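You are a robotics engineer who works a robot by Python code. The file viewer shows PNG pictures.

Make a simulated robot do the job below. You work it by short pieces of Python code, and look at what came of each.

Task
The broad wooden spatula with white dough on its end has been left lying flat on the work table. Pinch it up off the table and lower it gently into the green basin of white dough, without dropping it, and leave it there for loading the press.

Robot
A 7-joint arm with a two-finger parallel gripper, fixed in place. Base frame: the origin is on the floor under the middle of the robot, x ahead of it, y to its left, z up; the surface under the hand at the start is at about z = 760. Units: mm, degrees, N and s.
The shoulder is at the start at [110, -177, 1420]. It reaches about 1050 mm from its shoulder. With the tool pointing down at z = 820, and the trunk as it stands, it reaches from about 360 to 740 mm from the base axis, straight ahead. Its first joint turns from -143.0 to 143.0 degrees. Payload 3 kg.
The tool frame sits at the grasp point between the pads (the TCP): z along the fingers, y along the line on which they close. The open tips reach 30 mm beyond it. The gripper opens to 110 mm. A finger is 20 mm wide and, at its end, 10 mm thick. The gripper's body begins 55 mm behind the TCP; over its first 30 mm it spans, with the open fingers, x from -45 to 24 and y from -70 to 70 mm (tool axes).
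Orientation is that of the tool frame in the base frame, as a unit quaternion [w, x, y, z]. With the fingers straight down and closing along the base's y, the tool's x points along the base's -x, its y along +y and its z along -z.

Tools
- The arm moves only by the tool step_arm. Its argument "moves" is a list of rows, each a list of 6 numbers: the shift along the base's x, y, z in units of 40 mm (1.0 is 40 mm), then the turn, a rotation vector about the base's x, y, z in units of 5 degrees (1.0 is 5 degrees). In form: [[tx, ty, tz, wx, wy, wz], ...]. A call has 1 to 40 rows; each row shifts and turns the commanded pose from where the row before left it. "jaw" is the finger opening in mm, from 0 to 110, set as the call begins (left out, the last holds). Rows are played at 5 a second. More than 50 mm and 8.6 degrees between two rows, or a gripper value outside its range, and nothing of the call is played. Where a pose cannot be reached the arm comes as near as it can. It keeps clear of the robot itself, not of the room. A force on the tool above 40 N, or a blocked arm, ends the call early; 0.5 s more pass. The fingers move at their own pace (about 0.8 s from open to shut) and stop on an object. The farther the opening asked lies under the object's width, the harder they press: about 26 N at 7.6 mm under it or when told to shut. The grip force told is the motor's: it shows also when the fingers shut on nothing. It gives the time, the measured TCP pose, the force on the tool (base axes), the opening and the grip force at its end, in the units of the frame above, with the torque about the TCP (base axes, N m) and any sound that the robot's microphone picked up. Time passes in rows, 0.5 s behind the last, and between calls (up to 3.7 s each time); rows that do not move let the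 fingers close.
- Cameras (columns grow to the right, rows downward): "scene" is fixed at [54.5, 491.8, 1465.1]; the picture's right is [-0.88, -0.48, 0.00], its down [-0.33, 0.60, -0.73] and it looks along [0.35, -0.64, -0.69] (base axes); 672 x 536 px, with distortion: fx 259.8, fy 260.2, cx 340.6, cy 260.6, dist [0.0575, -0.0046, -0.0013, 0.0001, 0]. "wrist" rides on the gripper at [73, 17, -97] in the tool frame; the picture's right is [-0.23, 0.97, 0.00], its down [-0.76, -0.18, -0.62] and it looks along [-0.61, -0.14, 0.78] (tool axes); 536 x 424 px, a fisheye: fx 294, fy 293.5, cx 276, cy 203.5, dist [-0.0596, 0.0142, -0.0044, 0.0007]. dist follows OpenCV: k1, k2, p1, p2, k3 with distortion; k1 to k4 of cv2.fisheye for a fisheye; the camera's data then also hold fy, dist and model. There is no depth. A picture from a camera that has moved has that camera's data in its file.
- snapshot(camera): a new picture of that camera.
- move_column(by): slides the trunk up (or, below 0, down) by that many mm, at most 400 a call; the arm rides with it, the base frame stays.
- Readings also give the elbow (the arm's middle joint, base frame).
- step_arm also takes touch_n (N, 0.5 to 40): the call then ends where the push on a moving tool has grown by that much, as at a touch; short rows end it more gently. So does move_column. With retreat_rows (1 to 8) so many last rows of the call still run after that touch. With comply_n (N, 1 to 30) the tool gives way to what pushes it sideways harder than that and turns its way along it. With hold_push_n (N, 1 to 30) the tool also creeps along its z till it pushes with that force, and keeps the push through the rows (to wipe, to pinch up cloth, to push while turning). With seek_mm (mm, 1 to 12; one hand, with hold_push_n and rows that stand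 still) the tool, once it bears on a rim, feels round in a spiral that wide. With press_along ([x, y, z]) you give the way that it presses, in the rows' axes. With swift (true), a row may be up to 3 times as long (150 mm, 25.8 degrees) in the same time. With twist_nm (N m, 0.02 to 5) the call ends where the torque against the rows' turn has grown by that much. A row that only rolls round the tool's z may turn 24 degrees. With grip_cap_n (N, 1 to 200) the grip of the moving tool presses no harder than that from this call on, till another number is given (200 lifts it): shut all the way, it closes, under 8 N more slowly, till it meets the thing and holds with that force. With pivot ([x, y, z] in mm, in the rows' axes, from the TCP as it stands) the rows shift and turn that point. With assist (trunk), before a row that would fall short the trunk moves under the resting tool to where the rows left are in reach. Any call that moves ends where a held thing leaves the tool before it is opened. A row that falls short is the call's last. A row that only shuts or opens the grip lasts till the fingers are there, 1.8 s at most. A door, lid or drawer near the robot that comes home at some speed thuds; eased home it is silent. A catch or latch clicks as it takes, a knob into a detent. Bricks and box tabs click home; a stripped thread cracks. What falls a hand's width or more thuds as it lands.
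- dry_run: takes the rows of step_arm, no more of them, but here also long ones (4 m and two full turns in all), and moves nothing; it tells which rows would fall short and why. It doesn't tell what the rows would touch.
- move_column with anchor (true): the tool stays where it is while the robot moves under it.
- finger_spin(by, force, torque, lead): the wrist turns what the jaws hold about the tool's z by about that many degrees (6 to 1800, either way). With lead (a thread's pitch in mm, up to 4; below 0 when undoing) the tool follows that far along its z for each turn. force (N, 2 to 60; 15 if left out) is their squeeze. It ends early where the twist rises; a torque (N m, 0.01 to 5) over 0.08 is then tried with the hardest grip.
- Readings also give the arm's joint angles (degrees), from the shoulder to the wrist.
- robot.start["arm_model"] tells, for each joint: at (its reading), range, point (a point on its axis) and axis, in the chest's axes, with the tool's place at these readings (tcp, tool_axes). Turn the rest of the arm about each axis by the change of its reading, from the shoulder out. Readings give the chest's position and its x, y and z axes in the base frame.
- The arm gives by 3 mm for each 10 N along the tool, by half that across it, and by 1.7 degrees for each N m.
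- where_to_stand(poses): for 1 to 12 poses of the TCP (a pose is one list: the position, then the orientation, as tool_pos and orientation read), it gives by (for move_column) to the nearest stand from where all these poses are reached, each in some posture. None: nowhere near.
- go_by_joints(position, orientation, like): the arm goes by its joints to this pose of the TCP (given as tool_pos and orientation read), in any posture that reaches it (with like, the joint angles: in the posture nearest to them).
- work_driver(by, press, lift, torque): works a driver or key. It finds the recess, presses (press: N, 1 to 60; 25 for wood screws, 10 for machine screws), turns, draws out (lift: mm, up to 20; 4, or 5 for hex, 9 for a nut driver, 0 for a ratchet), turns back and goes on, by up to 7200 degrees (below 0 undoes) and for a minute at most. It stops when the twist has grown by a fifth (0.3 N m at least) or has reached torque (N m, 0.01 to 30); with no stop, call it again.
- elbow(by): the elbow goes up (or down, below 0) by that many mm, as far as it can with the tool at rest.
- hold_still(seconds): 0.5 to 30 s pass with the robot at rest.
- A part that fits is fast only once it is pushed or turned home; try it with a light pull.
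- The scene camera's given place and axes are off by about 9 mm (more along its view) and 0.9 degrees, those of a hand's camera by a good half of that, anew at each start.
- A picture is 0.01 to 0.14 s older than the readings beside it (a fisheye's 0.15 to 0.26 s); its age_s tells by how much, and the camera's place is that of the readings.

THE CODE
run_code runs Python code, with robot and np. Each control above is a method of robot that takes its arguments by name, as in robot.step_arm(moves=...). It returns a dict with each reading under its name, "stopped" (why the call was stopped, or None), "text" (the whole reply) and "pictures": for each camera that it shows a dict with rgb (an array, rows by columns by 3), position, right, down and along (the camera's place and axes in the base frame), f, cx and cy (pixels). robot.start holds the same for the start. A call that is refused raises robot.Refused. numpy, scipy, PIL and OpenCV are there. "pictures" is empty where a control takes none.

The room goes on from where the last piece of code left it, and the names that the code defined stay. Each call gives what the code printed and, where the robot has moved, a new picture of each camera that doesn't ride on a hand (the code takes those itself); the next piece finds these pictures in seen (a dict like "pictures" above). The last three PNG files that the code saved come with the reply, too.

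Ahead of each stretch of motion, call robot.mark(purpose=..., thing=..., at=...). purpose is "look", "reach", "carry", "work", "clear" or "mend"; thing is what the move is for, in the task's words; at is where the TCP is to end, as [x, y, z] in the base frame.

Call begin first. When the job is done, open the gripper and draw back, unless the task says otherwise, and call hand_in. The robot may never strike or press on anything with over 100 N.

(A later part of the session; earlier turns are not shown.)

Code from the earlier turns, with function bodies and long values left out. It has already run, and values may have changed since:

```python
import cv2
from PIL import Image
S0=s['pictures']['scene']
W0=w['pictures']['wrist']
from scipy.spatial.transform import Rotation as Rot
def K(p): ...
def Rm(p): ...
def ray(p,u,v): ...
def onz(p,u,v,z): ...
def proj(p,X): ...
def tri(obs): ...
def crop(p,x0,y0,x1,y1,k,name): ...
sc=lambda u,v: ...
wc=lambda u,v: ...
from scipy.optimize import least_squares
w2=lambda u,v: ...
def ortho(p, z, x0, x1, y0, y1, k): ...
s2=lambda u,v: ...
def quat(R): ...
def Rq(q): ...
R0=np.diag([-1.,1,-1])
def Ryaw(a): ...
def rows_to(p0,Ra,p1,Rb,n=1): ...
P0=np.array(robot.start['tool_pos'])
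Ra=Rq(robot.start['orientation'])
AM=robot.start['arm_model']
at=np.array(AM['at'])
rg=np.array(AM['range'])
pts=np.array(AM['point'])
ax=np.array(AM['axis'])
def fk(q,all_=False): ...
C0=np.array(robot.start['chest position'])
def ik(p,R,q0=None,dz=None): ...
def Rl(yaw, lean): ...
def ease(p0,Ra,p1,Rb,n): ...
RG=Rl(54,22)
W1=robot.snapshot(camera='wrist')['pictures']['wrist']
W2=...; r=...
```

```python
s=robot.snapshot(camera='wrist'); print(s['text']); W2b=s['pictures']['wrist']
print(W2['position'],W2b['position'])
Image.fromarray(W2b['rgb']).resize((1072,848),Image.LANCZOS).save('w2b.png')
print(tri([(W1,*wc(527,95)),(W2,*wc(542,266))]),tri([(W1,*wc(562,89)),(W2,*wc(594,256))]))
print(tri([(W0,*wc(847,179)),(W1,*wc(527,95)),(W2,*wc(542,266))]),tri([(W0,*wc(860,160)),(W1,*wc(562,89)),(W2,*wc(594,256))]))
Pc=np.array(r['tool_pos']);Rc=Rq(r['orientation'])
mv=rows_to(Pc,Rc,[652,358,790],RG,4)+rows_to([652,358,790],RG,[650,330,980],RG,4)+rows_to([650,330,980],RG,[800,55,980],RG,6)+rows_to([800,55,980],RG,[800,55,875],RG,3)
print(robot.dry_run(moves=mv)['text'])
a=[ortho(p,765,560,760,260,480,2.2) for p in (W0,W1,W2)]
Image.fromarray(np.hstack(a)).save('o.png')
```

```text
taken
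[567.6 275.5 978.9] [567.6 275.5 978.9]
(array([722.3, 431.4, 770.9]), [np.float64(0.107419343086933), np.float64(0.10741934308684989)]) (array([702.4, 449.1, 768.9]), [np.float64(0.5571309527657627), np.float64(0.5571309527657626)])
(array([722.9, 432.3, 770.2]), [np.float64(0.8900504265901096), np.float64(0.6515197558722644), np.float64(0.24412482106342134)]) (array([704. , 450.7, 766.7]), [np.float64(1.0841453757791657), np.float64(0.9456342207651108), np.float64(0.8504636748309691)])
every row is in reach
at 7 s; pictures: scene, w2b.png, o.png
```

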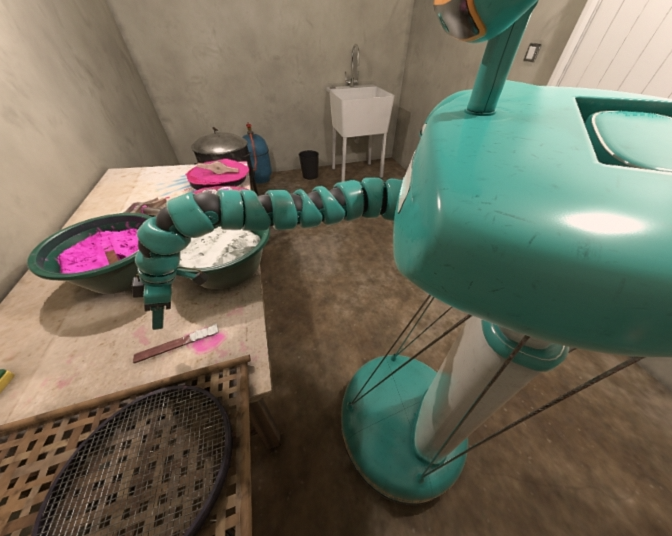

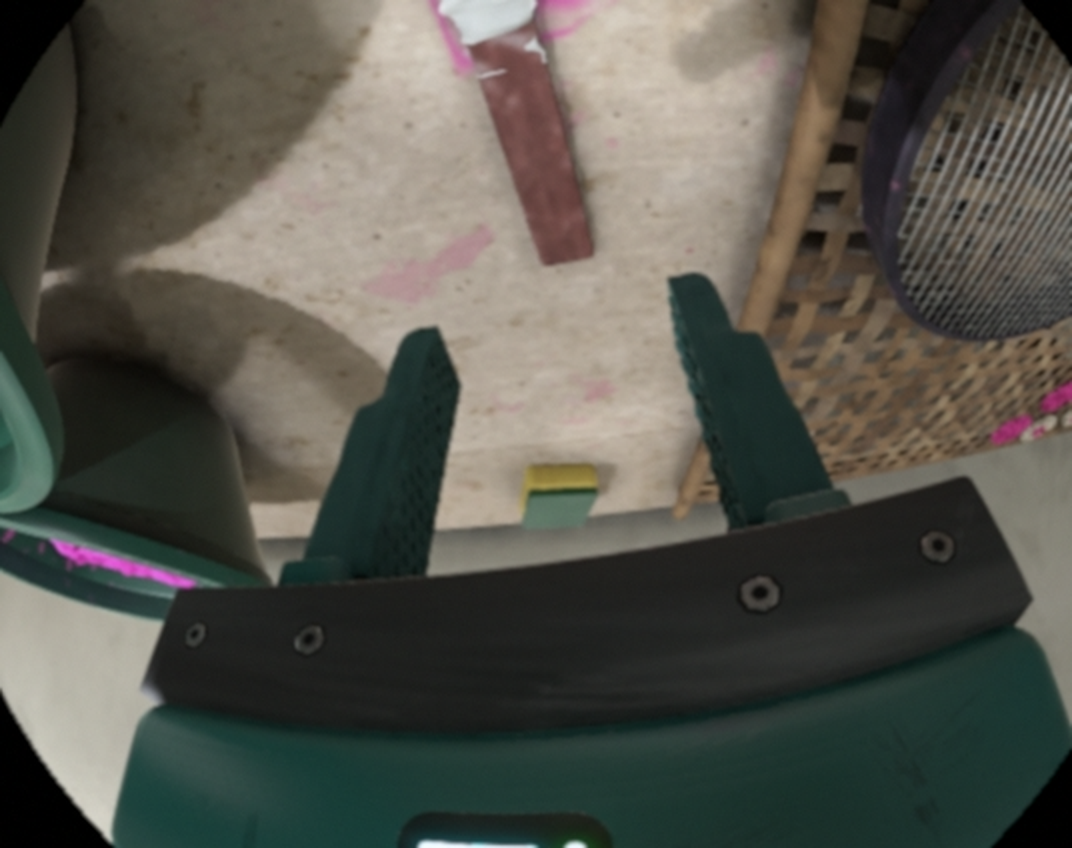

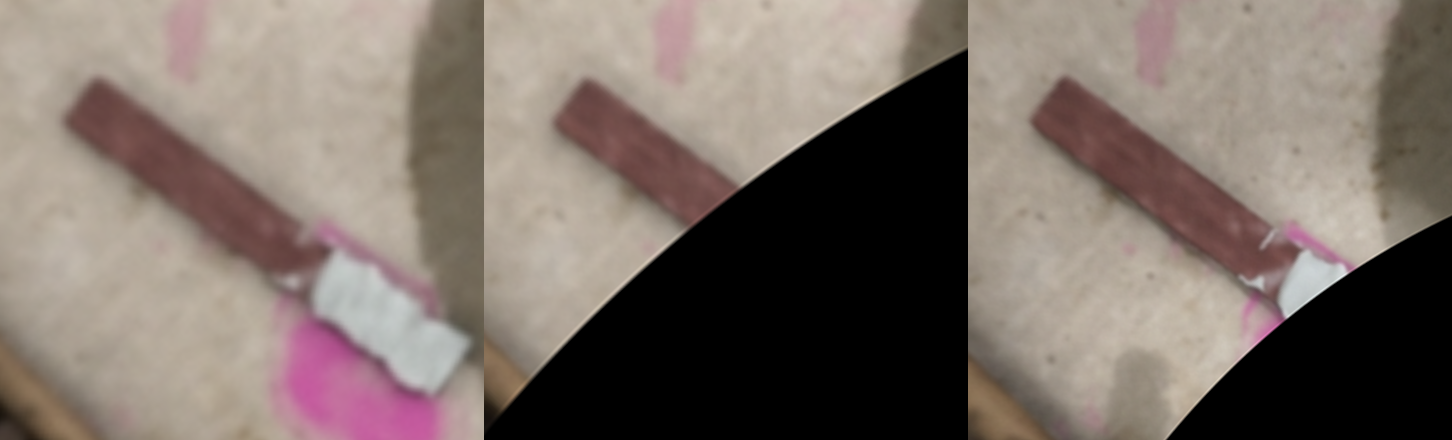

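```python
def strip(p,z,c,yaw,a0,a1,b0,b1,k):
    u=np.array([np.cos(np.radians(yaw)),np.sin(np.radians(yaw)),0]);v=np.array([-u[1],u[0],0])
    A=np.arange(a0,a1,1/k);B=np.arange(b0,b1,1/k)
    X=np.array([c[0],c[1],z])+A[None,:,None]*u+B[:,None,None]*v
    q=proj(p,X.reshape(-1,3)).reshape(len(B),len(A),2).astype(np.float32)
    return cv2.remap(p['rgb'],q[...,0],q[...,1],cv2.INTER_CUBIC),A,B
def edges(p,z,c,yaw,As):
    im,A,B=strip(p,z,c,yaw,-120,120,-35,35,4)
    g=im[...,1].astype(float)
    for a in As:
        col=g[:,np.abs(A-a)<3].mean(1); lo=np.median(col[np.abs(B)<7]); 
        out=[]
        for sg in (-1,1):
            hi=np.median(col[(sg*B>18)&(sg*B<24)]); idx=np.where((sg*B>0)&(col>(lo+hi)/2))[0]
            out.append(B[idx[np.argmin(np.abs(B[idx]))]] if len(idx) else np.nan)
        print(a,out,'mid',np.mean(out),'w',out[1]-out[0])
    return im
c=[654,360]
ims=[edges(p,766,c,54,As) for p,As in ((W0,(0,30,60,90)),(W2,(0,15,30,45,60,75,90)))]
Image.fromarray(np.vstack(ims)).save('st.png')
im=cv2.resize(W2['rgb'],None,fx=3,fy=3,interpolation=cv2.INTER_CUBIC)
for sy in (-1,1):
  for x in (-10,10):
    for y in (27.75,37.75):
        q=proj(W2,Pc+Rc@np.array([x,sy*y,30]))[0]; cv2.circle(im,tuple(int(round((t+.5)*3-.5)) for t in q),3,(255,0,0),-1)
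Image.fromarray(im[300:900,400:1350]).save('f.png')
```

```text
0 [np.float64(-13.75), np.float64(15.5)] mid 0.875 w 29.25
30 [np.float64(-14.5), np.float64(15.25)] mid 0.375 w 29.75
60 [np.float64(-14.25), np.float64(15.0)] mid 0.375 w 29.25
90 [np.float64(-14.0), np.float64(15.25)] mid 0.625 w 29.25
0 [np.float64(-13.5), np.float64(17.75)] mid 2.125 w 31.25
15 [np.float64(-14.0), np.float64(18.25)] mid 2.125 w 32.25
30 [np.float64(-14.0), np.float64(17.25)] mid 1.625 w 31.25
45 [np.float64(-14.25), np.float64(17.75)] mid 1.75 w 32.0
60 [np.float64(-14.0), np.float64(17.25)] mid 1.625 w 31.25
75 [np.float64(-14.25), np.float64(17.5)] mid 1.625 w 31.75
90 [np.float64(-13.75), np.float64(16.0)] mid 1.125 w 29.75
at 7 s; pictures: st.png, f.png
```

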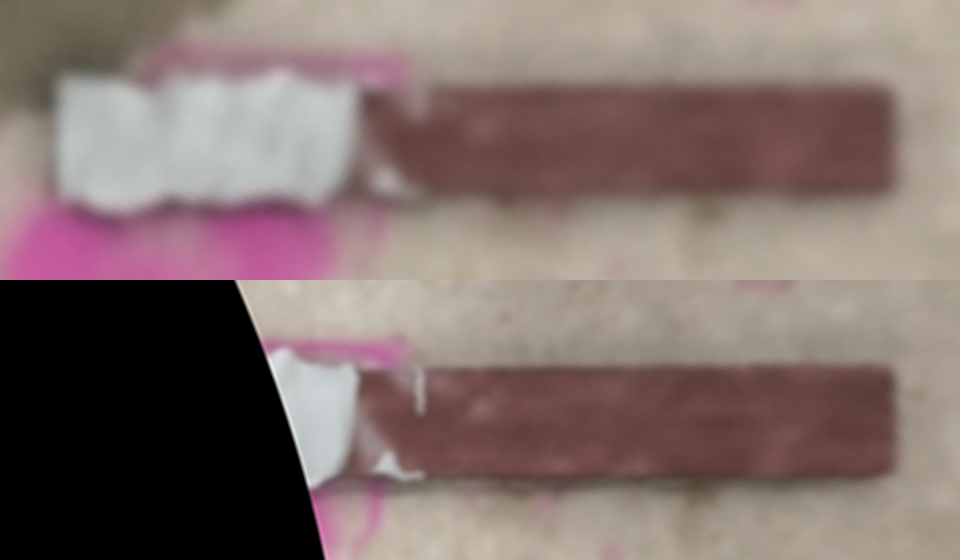

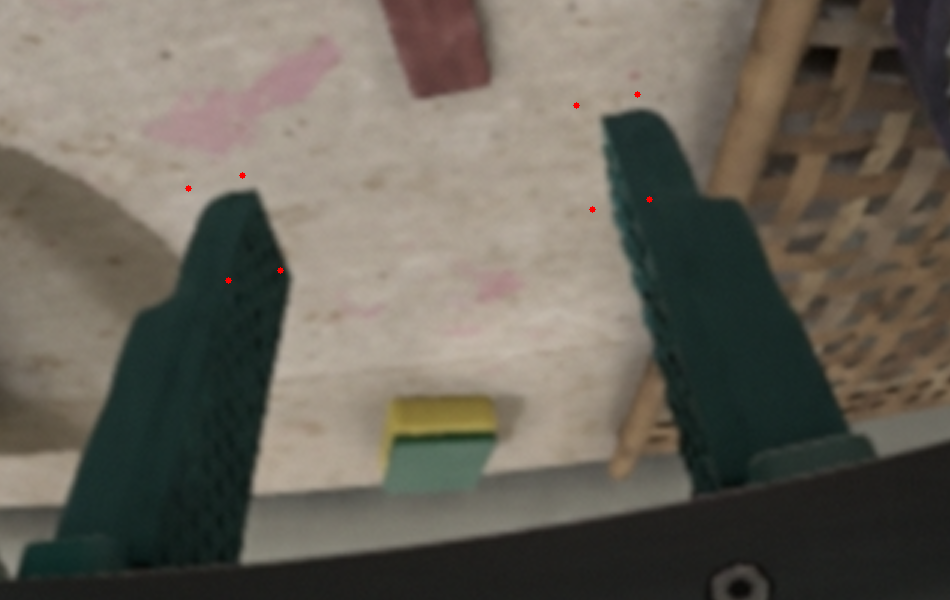

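```python
robot.mark(purpose='reach',thing='wooden spatula with white dough',at=[654,356,792])
r=robot.step_arm(moves=ease(Pc,Rc,[654.4,356,Pc[2]-68],Rc,5))
print(r['text'])
Pc=np.array(r['tool_pos']);Rc=Rq(r['orientation'])
W3=robot.snapshot(camera='wrist')['pictures']['wrist']
Image.fromarray(W3['rgb']).resize((1072,848),Image.LANCZOS).save('w3.png')
ims=[strip(p,766,c,54,-120,120,-35,35,4)[0] for p in (W2,W3)]
Image.fromarray(np.vstack(ims)).save('st.png')
```

```text
t: 8.9
tool_pos: [654.5, 354.5, 848.1]
orientation: [0.172, -0.445, 0.875, 0.087]
contact_force: [0.8, 0.8, 0.0]
ft_torque: [-0.02, -0.01, 0.02]
finger_gap: 55.5
finger_force: 0.0
joint angles: [-15.7, 30.1, -18.6, 1.0, 0.5, -24.0, -1.1]
elbow: [468.6, 108.0, 1088.7]
joints allow a turn about the tool's z of: [180.0, -170.0]
trunk travel left (down, up): [-560.0, 330.0]
chest position: [2.4, -1.0, 1167.5]
chest axes: [[1.0, -0.0001, -0.002], [0.0001, 1.0, -0.0001], [0.002, 0.0001, 1.0]]
at 9 s; pictures: scene, w3.png, st.png
```

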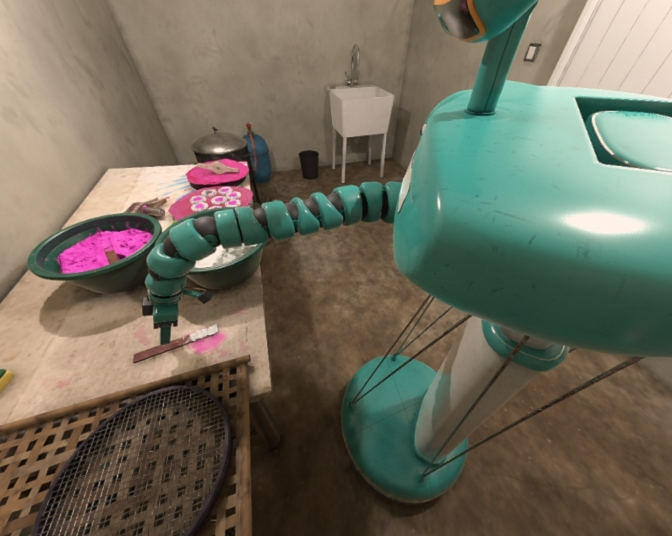

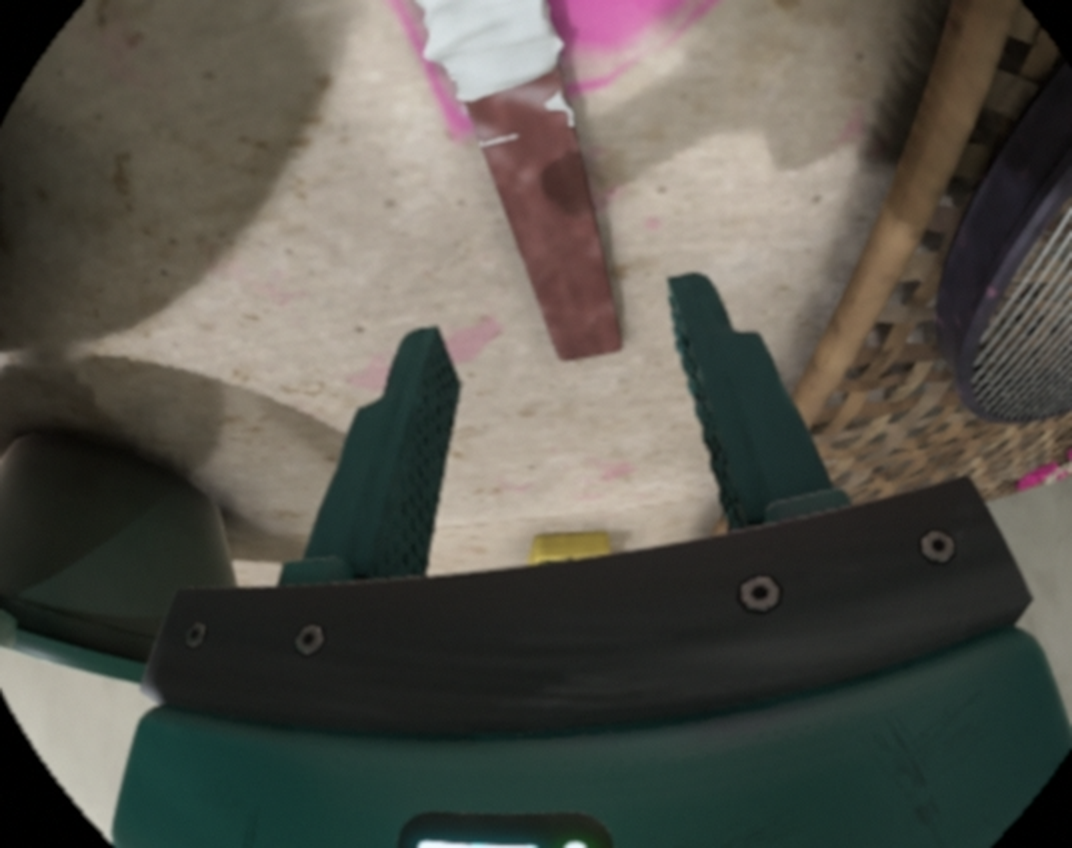

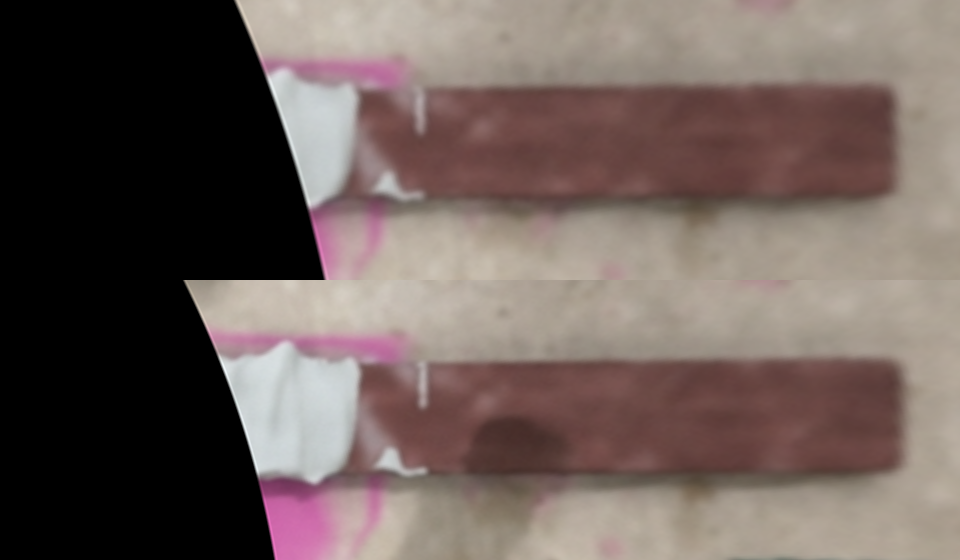

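```python
u=np.array([np.cos(np.radians(54)),np.sin(np.radians(54)),0]);v=np.array([-u[1],u[0],0])
tg=Pc-1.1*v+0.5*u; tg[2]=799
mv=rows_to(Pc,Rc,tg,Rc,10)+[[0,0,-1/40,0,0,0]]*14
r=robot.step_arm(moves=mv,touch_n=2.5)
print(r['text'])
Pc=np.array(r['tool_pos']);Rc=Rq(r['orientation'])
W4=robot.snapshot(camera='wrist')['pictures']['wrist']
Image.fromarray(W4['rgb']).resize((1072,848),Image.LANCZOS).save('w4.png')
S4=robot.snapshot(camera='scene')['pictures']['scene'];crop(S4,120,300,240,375,9,'s4.png')
```

```text
t: 12.4
tool_pos: [656.1, 355.7, 797.5]
orientation: [0.172, -0.445, 0.875, 0.087]
contact_force: [0.2, 0.5, 0.5]
ft_torque: [-0.01, 0.0, 0.0]
finger_gap: 55.5
finger_force: 0.0
joint angles: [-20.5, 29.0, -15.4, 0.0, -0.5, -21.7, -3.0]
elbow: [469.8, 114.2, 1058.0]
joints allow a turn about the tool's z of: [190.0, -160.0]
trunk travel left (down, up): [-560.0, 330.0]
chest position: [2.3, -0.9, 1167.5]
chest axes: [[1.0, 0.0, -0.002], [0.0, 1.0, -0.0002], [0.002, 0.0002, 1.0]]
stopped in row 15: the force on the tool changed by as much as was asked; the commanded pose now lies on the row's line, as far along as the tool got
at 12 s; pictures: scene, w4.png, s4.png
```

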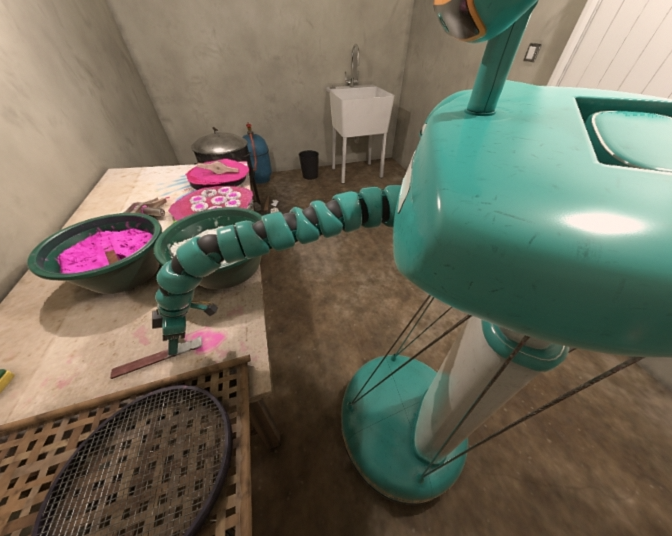

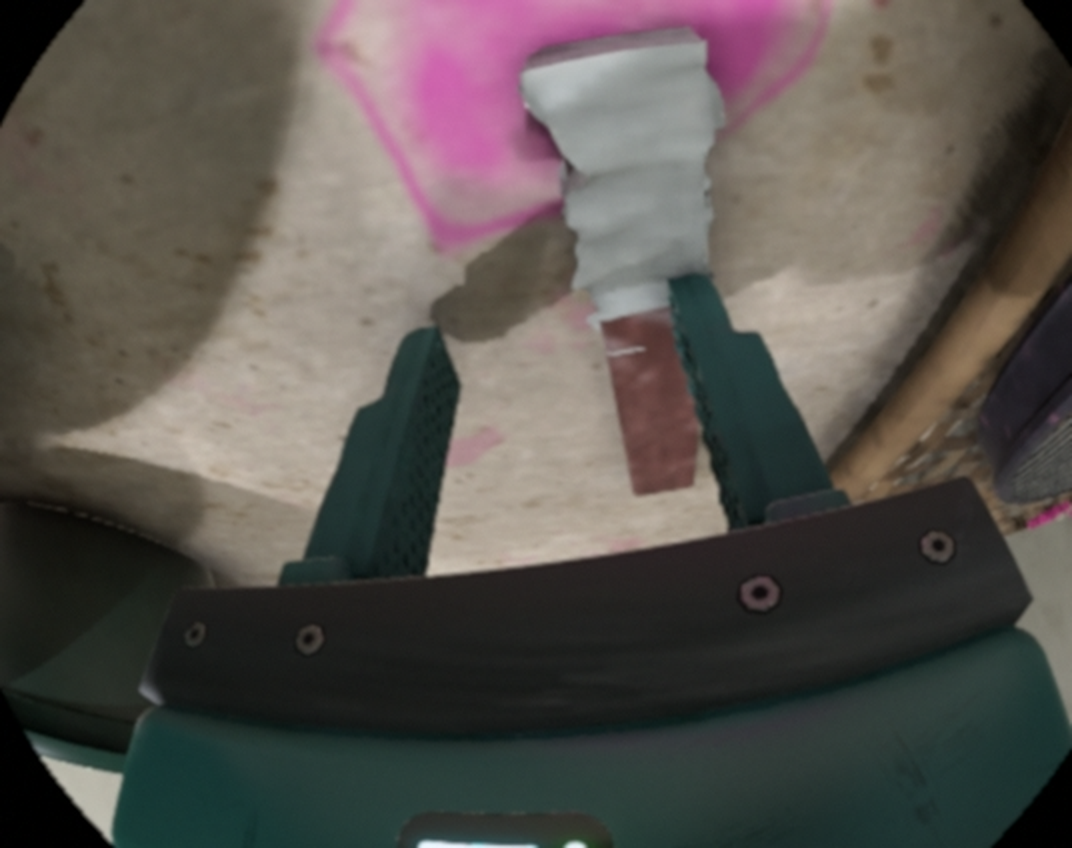

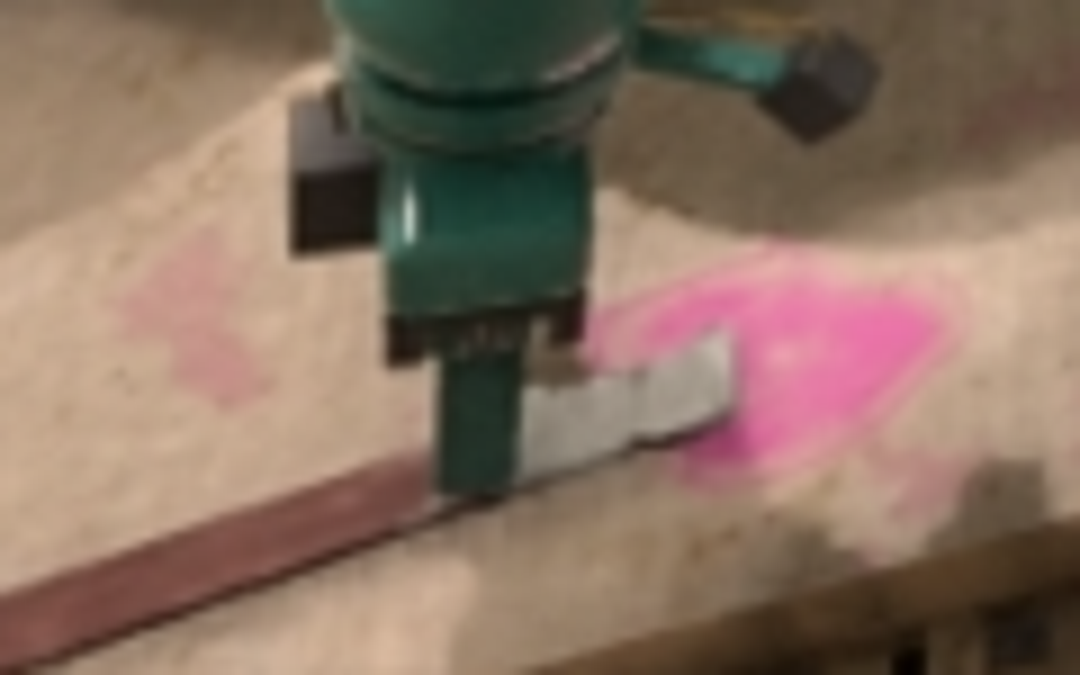

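```python
W4b=robot.snapshot(camera='wrist')['pictures']['wrist']
ims=[strip(p,766,c,54,-120,180,-25,55,4)[0] for p in (W3,W4b,S0,S4)]
Image.fromarray(np.vstack(ims)).save('st.png')
C=np.array([*c,0])
for nm,p,q in (('W h1',W4,wc(635,496)),('W h2',W4,wc(693,486)),('W d1',W4,wc(524,72)),('W d2',W4,wc(706,42)),('W e',W4,wc(608,355))):
    X=onz(p,*q,766);print(nm,X,(X-C)@u,(X-C)@v)
print((Pc-C)@u,(Pc-C)@v)
```

```text
W h1 [737.  486.1 766. ] 150.8125549979607 7.011030688213051
W h2 [715.2 502.6 766. ] 151.35898077540764 34.358886805615356
W d1 [613.1 317.6 766. ] -58.340313895826746 8.185250991570737
W d2 [587.1 336.4 766. ] -58.38314238382543 40.233731961198984
W e [665.5 392.1 766. ] 32.706595796354215 9.555872349616525
-2.2444240459980764 -4.2264122730450495
at 12 s; pictures: st.png
```

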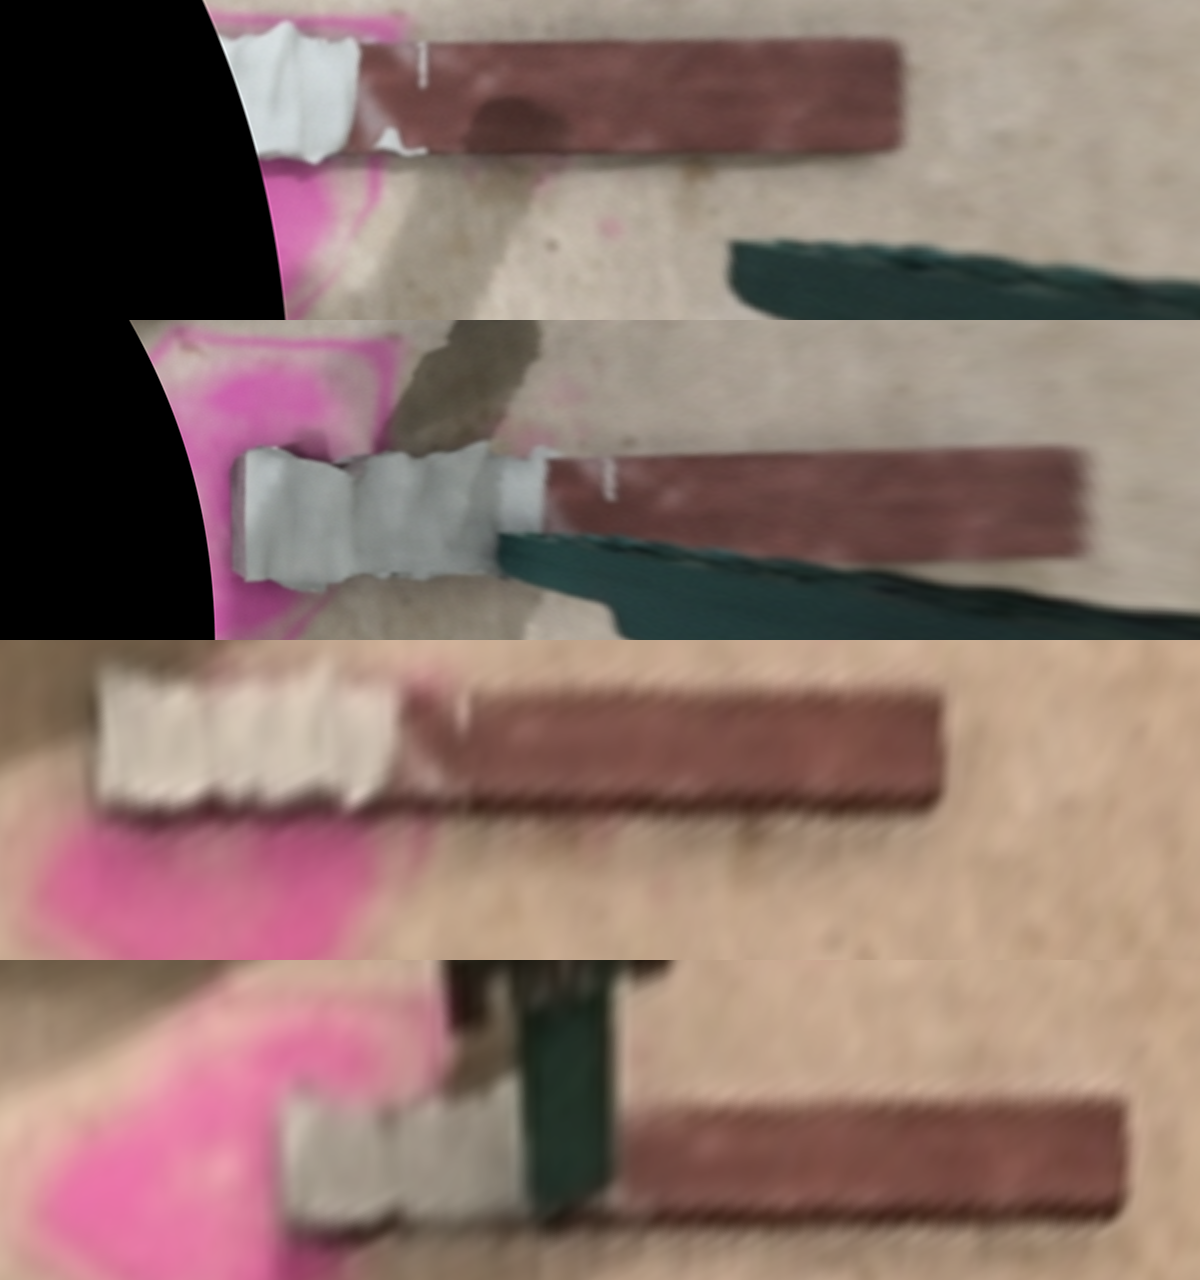

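```python
yaw2=53.2
def tcp_for(L,a=-8,z0=762):
    Lr=np.radians(L)
    return C+(46+a-(30*np.sin(Lr)-10*np.cos(Lr)))*u+19.6*v+[0,0,z0+30*np.cos(Lr)+10*np.sin(Lr)]
for L in (26,28,30,32,34,36,38):
    T=tcp_for(L);RL=Rl(yaw2,L)
    x,e=ik(T,RL,q0=[-30,25,0,8,0,-30,0],dz=-167.6);x2,e2=ik(T,RL,q0=[-30,25,0,8,0,-30,0])
    mv=rows_to(Pc,Rc,Pc+[0,0,18],Rc,1)+rows_to(Pc+[0,0,18],Rc,T+[0,0,20],RL,4)+rows_to(T+[0,0,20],RL,T-[0,0,4],RL,2)
    print(L,T,x[:7],round(e,1),round(x2[7]),round(e2,1),robot.dry_run(moves=mv)['text'])
```

```text
26 [658.  398.9 793.3] [-37.1  24.2  -4.    8.5   1.6 -26.4  -8.9] 20.8 -299 8.4 would fall short: row 7 (row 7: the arm can't take that pose from this posture; short by 12.0 mm and 0.0 degrees; the last pose is in reach with the trunk moved by -50.0 mm; with assist the robot looks for a place from which the rows are in reach)
28 [657.4 398.  793.2] [-36.9  24.1  -4.    8.5   2.  -25.8  -9.1] 15.4 -301 2.3 every row is in reach
30 [656.8 397.1 793. ] [-36.8  23.9  -4.    8.5   2.4 -25.2  -9.4] 10.1 -233 0.0 every row is in reach
32 [656.1 396.3 792.7] [-36.7  23.8  -3.9   8.5   2.8 -24.6  -9.7] 4.9 -193 0.0 every row is in reach
34 [655.5 395.4 792.5] [-37.6  23.6  -3.1   8.7   4.  -24.1 -10.4] 0.0 -167 0.0 every row is in reach
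36 [654.9 394.5 792.1] [-41.8  21.9   0.4  11.9   7.7 -26.  -11.3] 0.0 -147 0.0 every row is in reach
38 [654.3 393.7 791.8] [-41.6  20.9   0.5  13.7   8.1 -26.7 -10.9] 0.0 -132 0.0 every row is in reach
at 12 s; pictures: scene
```

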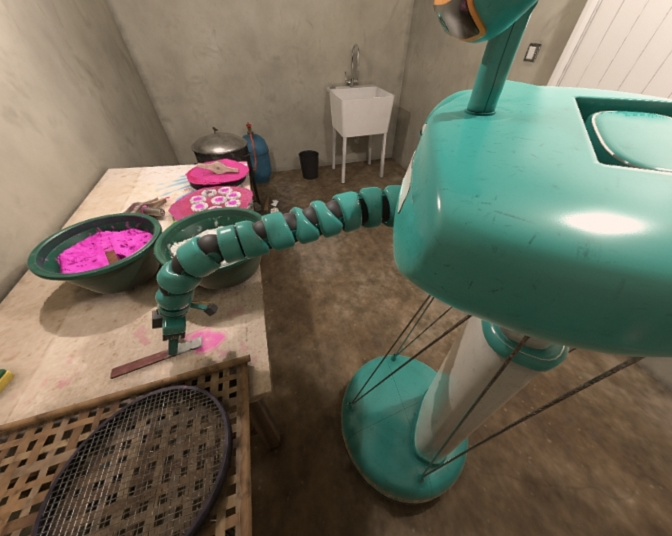

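```python
L=32;T=tcp_for(L,a=-6);RG=Rl(yaw2,L)
robot.mark(purpose='mend',thing='wooden spatula with white dough',at=[float(t) for t in T])
A1=Pc+[0,0,6];A2=Pc+[0,0,14]
mv=rows_to(Pc,Rc,A1,Rc,1)+rows_to(A1,Rc,A2,Rc,1)+ease(A2,Rc,T+[0,0,14],RG,5)
r=robot.step_arm(moves=mv)
print(T,r['text'])
Pc=np.array(r['tool_pos']);Rc=Rq(r['orientation'])
robot.snapshot(camera='wrist')
W5=robot.snapshot(camera='wrist')['pictures']['wrist']
Image.fromarray(W5['rgb']).resize((1072,848),Image.LANCZOS).save('w5.png')
ims=[strip(p,766,c,54,-120,180,-25,65,4)[0] for p in (W4b,W5)]
Image.fromarray(np.vstack(ims)).save('st.png')
print((Pc-C)@u,(Pc-C)@v)
```

```text
[657.3 397.9 792.7] t: 14.3
tool_pos: [657.3, 400.1, 807.3]
orientation: [0.247, -0.431, 0.859, 0.123]
contact_force: [0.0, -0.9, 0.4]
ft_torque: [0.0, -0.02, -0.03]
finger_gap: 55.5
finger_force: 0.1
joint angles: [-21.6, 28.3, -16.1, 0.3, -3.4, -18.3, 0.8]
elbow: [453.5, 127.2, 1043.9]
joints allow a turn about the tool's z of: [190.0, -170.0]
trunk travel left (down, up): [-560.0, 330.0]
chest position: [2.3, -0.9, 1167.5]
chest axes: [[1.0, 0.0, -0.002], [0.0, 1.0, -0.0002], [0.002, 0.0002, 1.0]]
34.38127280700055 20.900432535490896
at 14 s; pictures: scene, w5.png, st.png
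```

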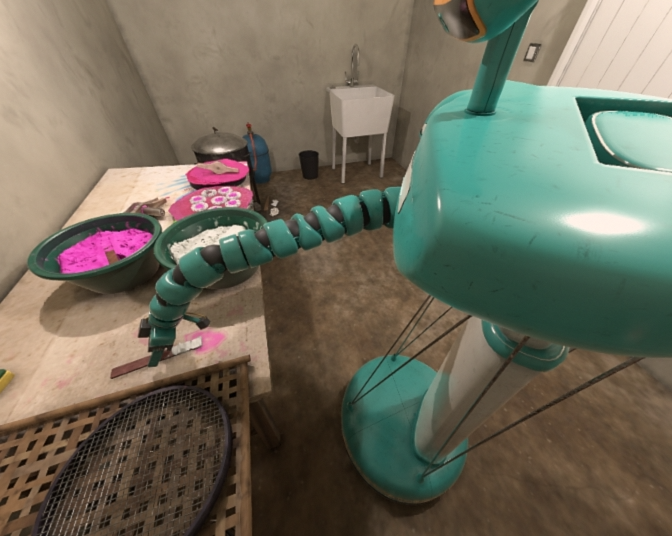

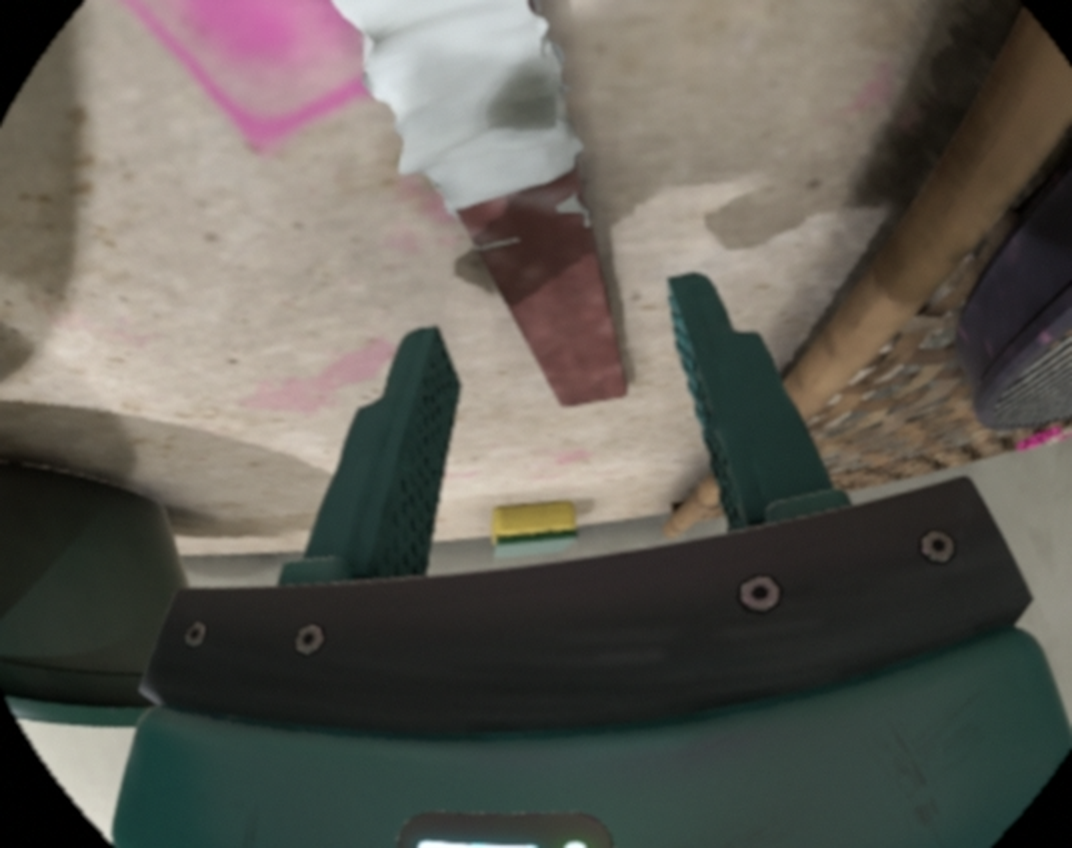

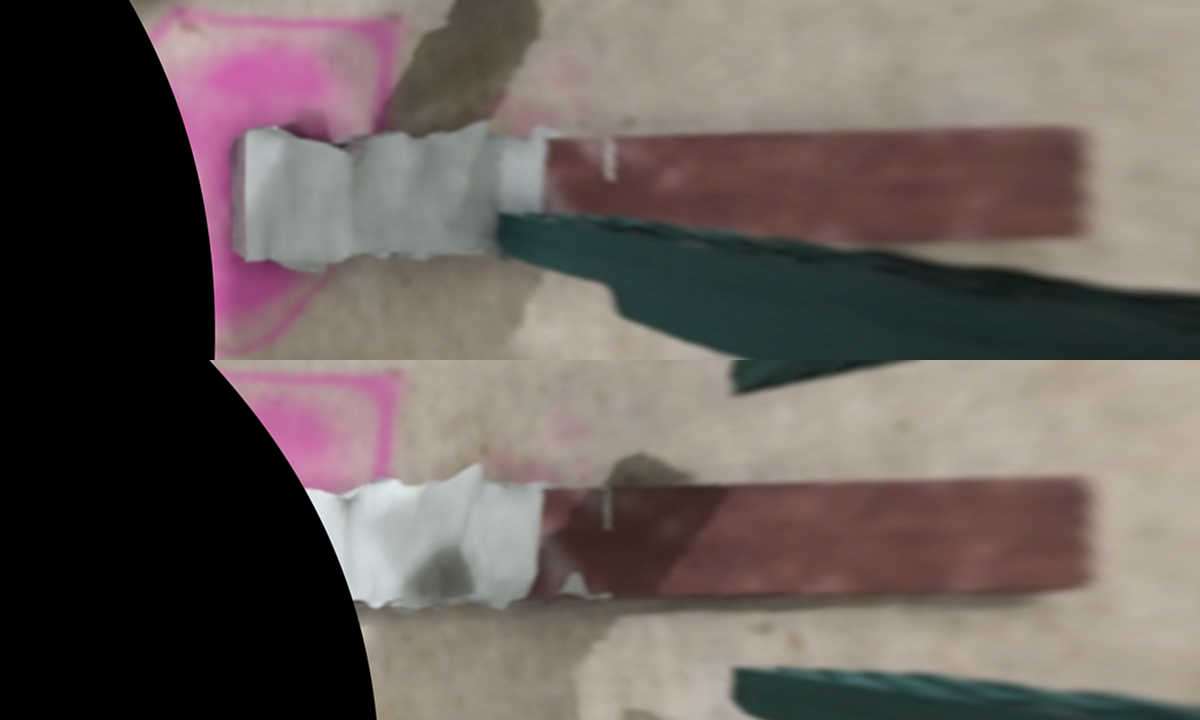

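```python
W5=robot.snapshot(camera='wrist')['pictures']['wrist']
camT=Rq(robot.start['orientation']).T@(W0['position']-P0)
camR=Rq(robot.start['orientation']).T@Rm(W0)
def tcp_of(W):
    R=Rm(W)@camR.T; return W['position']-R@camT,R
for W in (W2,W3,W4b,W5):
    p,R=tcp_of(W);print(p,(p-C)@u,(p-C)@v,np.round(quat(R),4).tolist())
p,R=tcp_of(W5)
for nm,q,z in (('fl',wc(437,327),776.5),('fr',wc(669,278),776.5),('s1',wc(480,251),766),('s2',wc(591,226),766),('h1',wc(562,406),766),('h2',wc(627,397),766)):
    X=onz(W5,*q,z);print(nm,X,round((X-C)@u,1),round((X-C)@v,1))
for nm,q in (('fl',wc(437,327)),('fr',wc(669,278))):
    d=R.T@ray(W5,*q); print(nm,camT+d*(30-camT[2])/d[2])
```

```text
[642.2 350.  918.1] -15.02449870286194 3.6469324302016513 [0.1714, -0.4455, 0.8742, 0.0884]
[653.4 355.7 850.1] -3.853199631127867 -2.0459350604800037 [0.1717, -0.4454, 0.8744, 0.0868]
[654.9 358.3 797.8] -0.8668151498031796 -1.7154451577254186 [0.1721, -0.4455, 0.8742, 0.0874]
[657.4 399.4 807.8] 33.854441364346414 20.44380950407778 [0.2473, -0.4312, 0.8592, 0.1215]
fl [689.  391.9 776.5] 46.4 -9.6
fr [640.1 426.9 776.5] 45.9 50.6
s1 [667.5 391.  766. ] 33.0 7.3
s2 [645.3 407.  766. ] 32.9 34.6
h1 [739.  484.5 766. ] 150.7 4.4
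h2 [718.8 503.5 766. ] 154.2 31.9
fl [  7.5 -28.5  30. ]
fr [ 7.9 30.2 30. ]
at 14 s; pictures: none, as the robot has not moved
```

```python
robot.mark(purpose='reach',thing='wooden spatula with white dough',at=[657,399,791])
mv=[[0,0,-4/40,0,0,0]]*3+[[0,0,-1/40,0,0,0]]*10
r=robot.step_arm(moves=mv,touch_n=2.5)
print(r['text'])
Pc=np.array(r['tool_pos']);Rc=Rq(r['orientation'])
W6=robot.snapshot(camera='wrist')['pictures']['wrist']
Image.fromarray(W6['rgb']).resize((1072,848),Image.LANCZOS).save('w6.png')
S6=robot.snapshot(camera='scene')['pictures']['scene'];crop(S6,100,310,220,385,9,'s6.png')
```

```text
t: 16.9
tool_pos: [656.0, 398.7, 790.5]
orientation: [0.248, -0.431, 0.859, 0.123]
contact_force: [-0.4, 0.3, -0.2]
ft_torque: [-0.03, 0.03, -0.01]
finger_gap: 55.5
finger_force: 0.0
joint angles: [-22.6, 27.9, -15.4, 0.1, -3.6, -17.6, 0.3]
elbow: [451.9, 131.9, 1036.7]
joints allow a turn about the tool's z of: [190.0, -170.0]
trunk travel left (down, up): [-560.0, 330.0]
chest position: [2.2, -0.8, 1167.5]
chest axes: [[1.0, 0.0, -0.0019], [0.0, 1.0, -0.0002], [0.0019, 0.0002, 1.0]]
stopped in row 10: the force on the tool changed by as much as was asked; the commanded pose now lies on the row's line, as far along as the tool got
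at 17 s; pictures: scene, w6.png, s6.png
```

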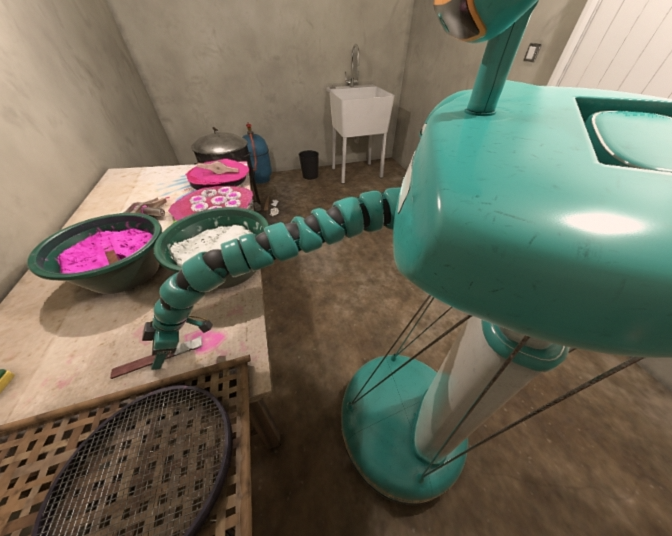

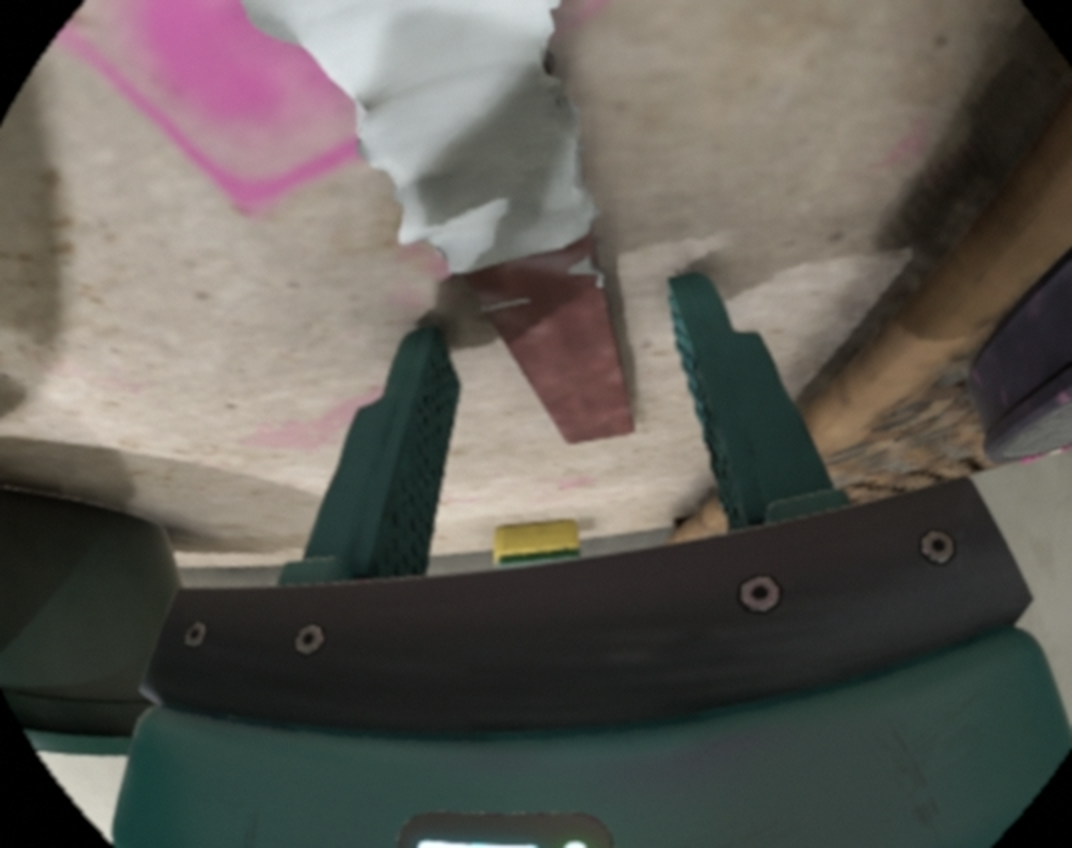

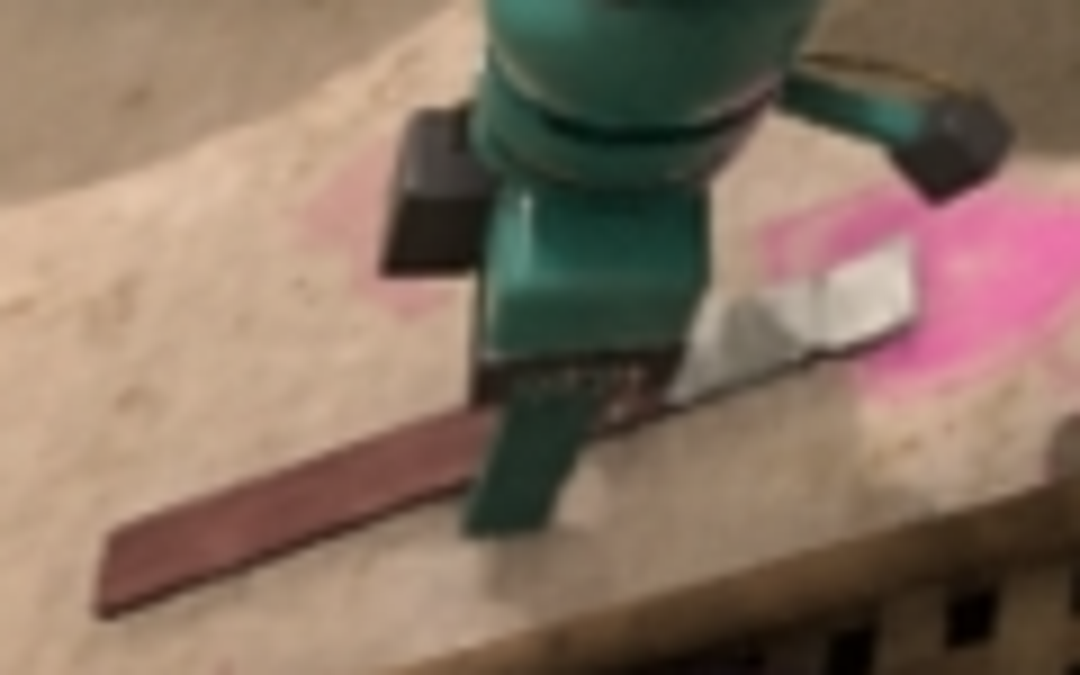

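```python
r=robot.step_arm(moves=[[0,0,0,0,0,0]],jaw=0,grip_cap_n=20)
print(r['text'])
Pc=np.array(r['tool_pos']);Rc=Rq(r['orientation'])
W7=robot.snapshot(camera='wrist')['pictures']['wrist']
Image.fromarray(W7['rgb']).resize((1072,848),Image.LANCZOS).save('w7.png')
# dough heights from the two wrist views
a=[ortho(p,850,640,940,-100,220,2.2) for p in (W0,W1)]
Image.fromarray(np.hstack(a)).save('o.png')
```

```text
t: 18.9
tool_pos: [656.8, 398.5, 790.5]
orientation: [0.248, -0.43, 0.859, 0.124]
contact_force: [0.3, 0.6, -0.1]
mean force: [-0.18, 0.03, 0.12]
ft_torque: [-0.06, 0.05, -0.02]
finger_gap: 27.0
finger_force: 17.1
joint angles: [-22.5, 27.9, -15.4, 0.1, -3.7, -17.5, 0.4]
elbow: [451.9, 131.9, 1036.7]
joints allow a turn about the tool's z of: [190.0, -170.0]
trunk travel left (down, up): [-560.0, 330.0]
chest position: [2.2, -0.8, 1167.5]
chest axes: [[1.0, 0.0, -0.0019], [0.0, 1.0, -0.0002], [0.0019, 0.0002, 1.0]]
at 19 s; pictures: scene, w7.png, o.png
```

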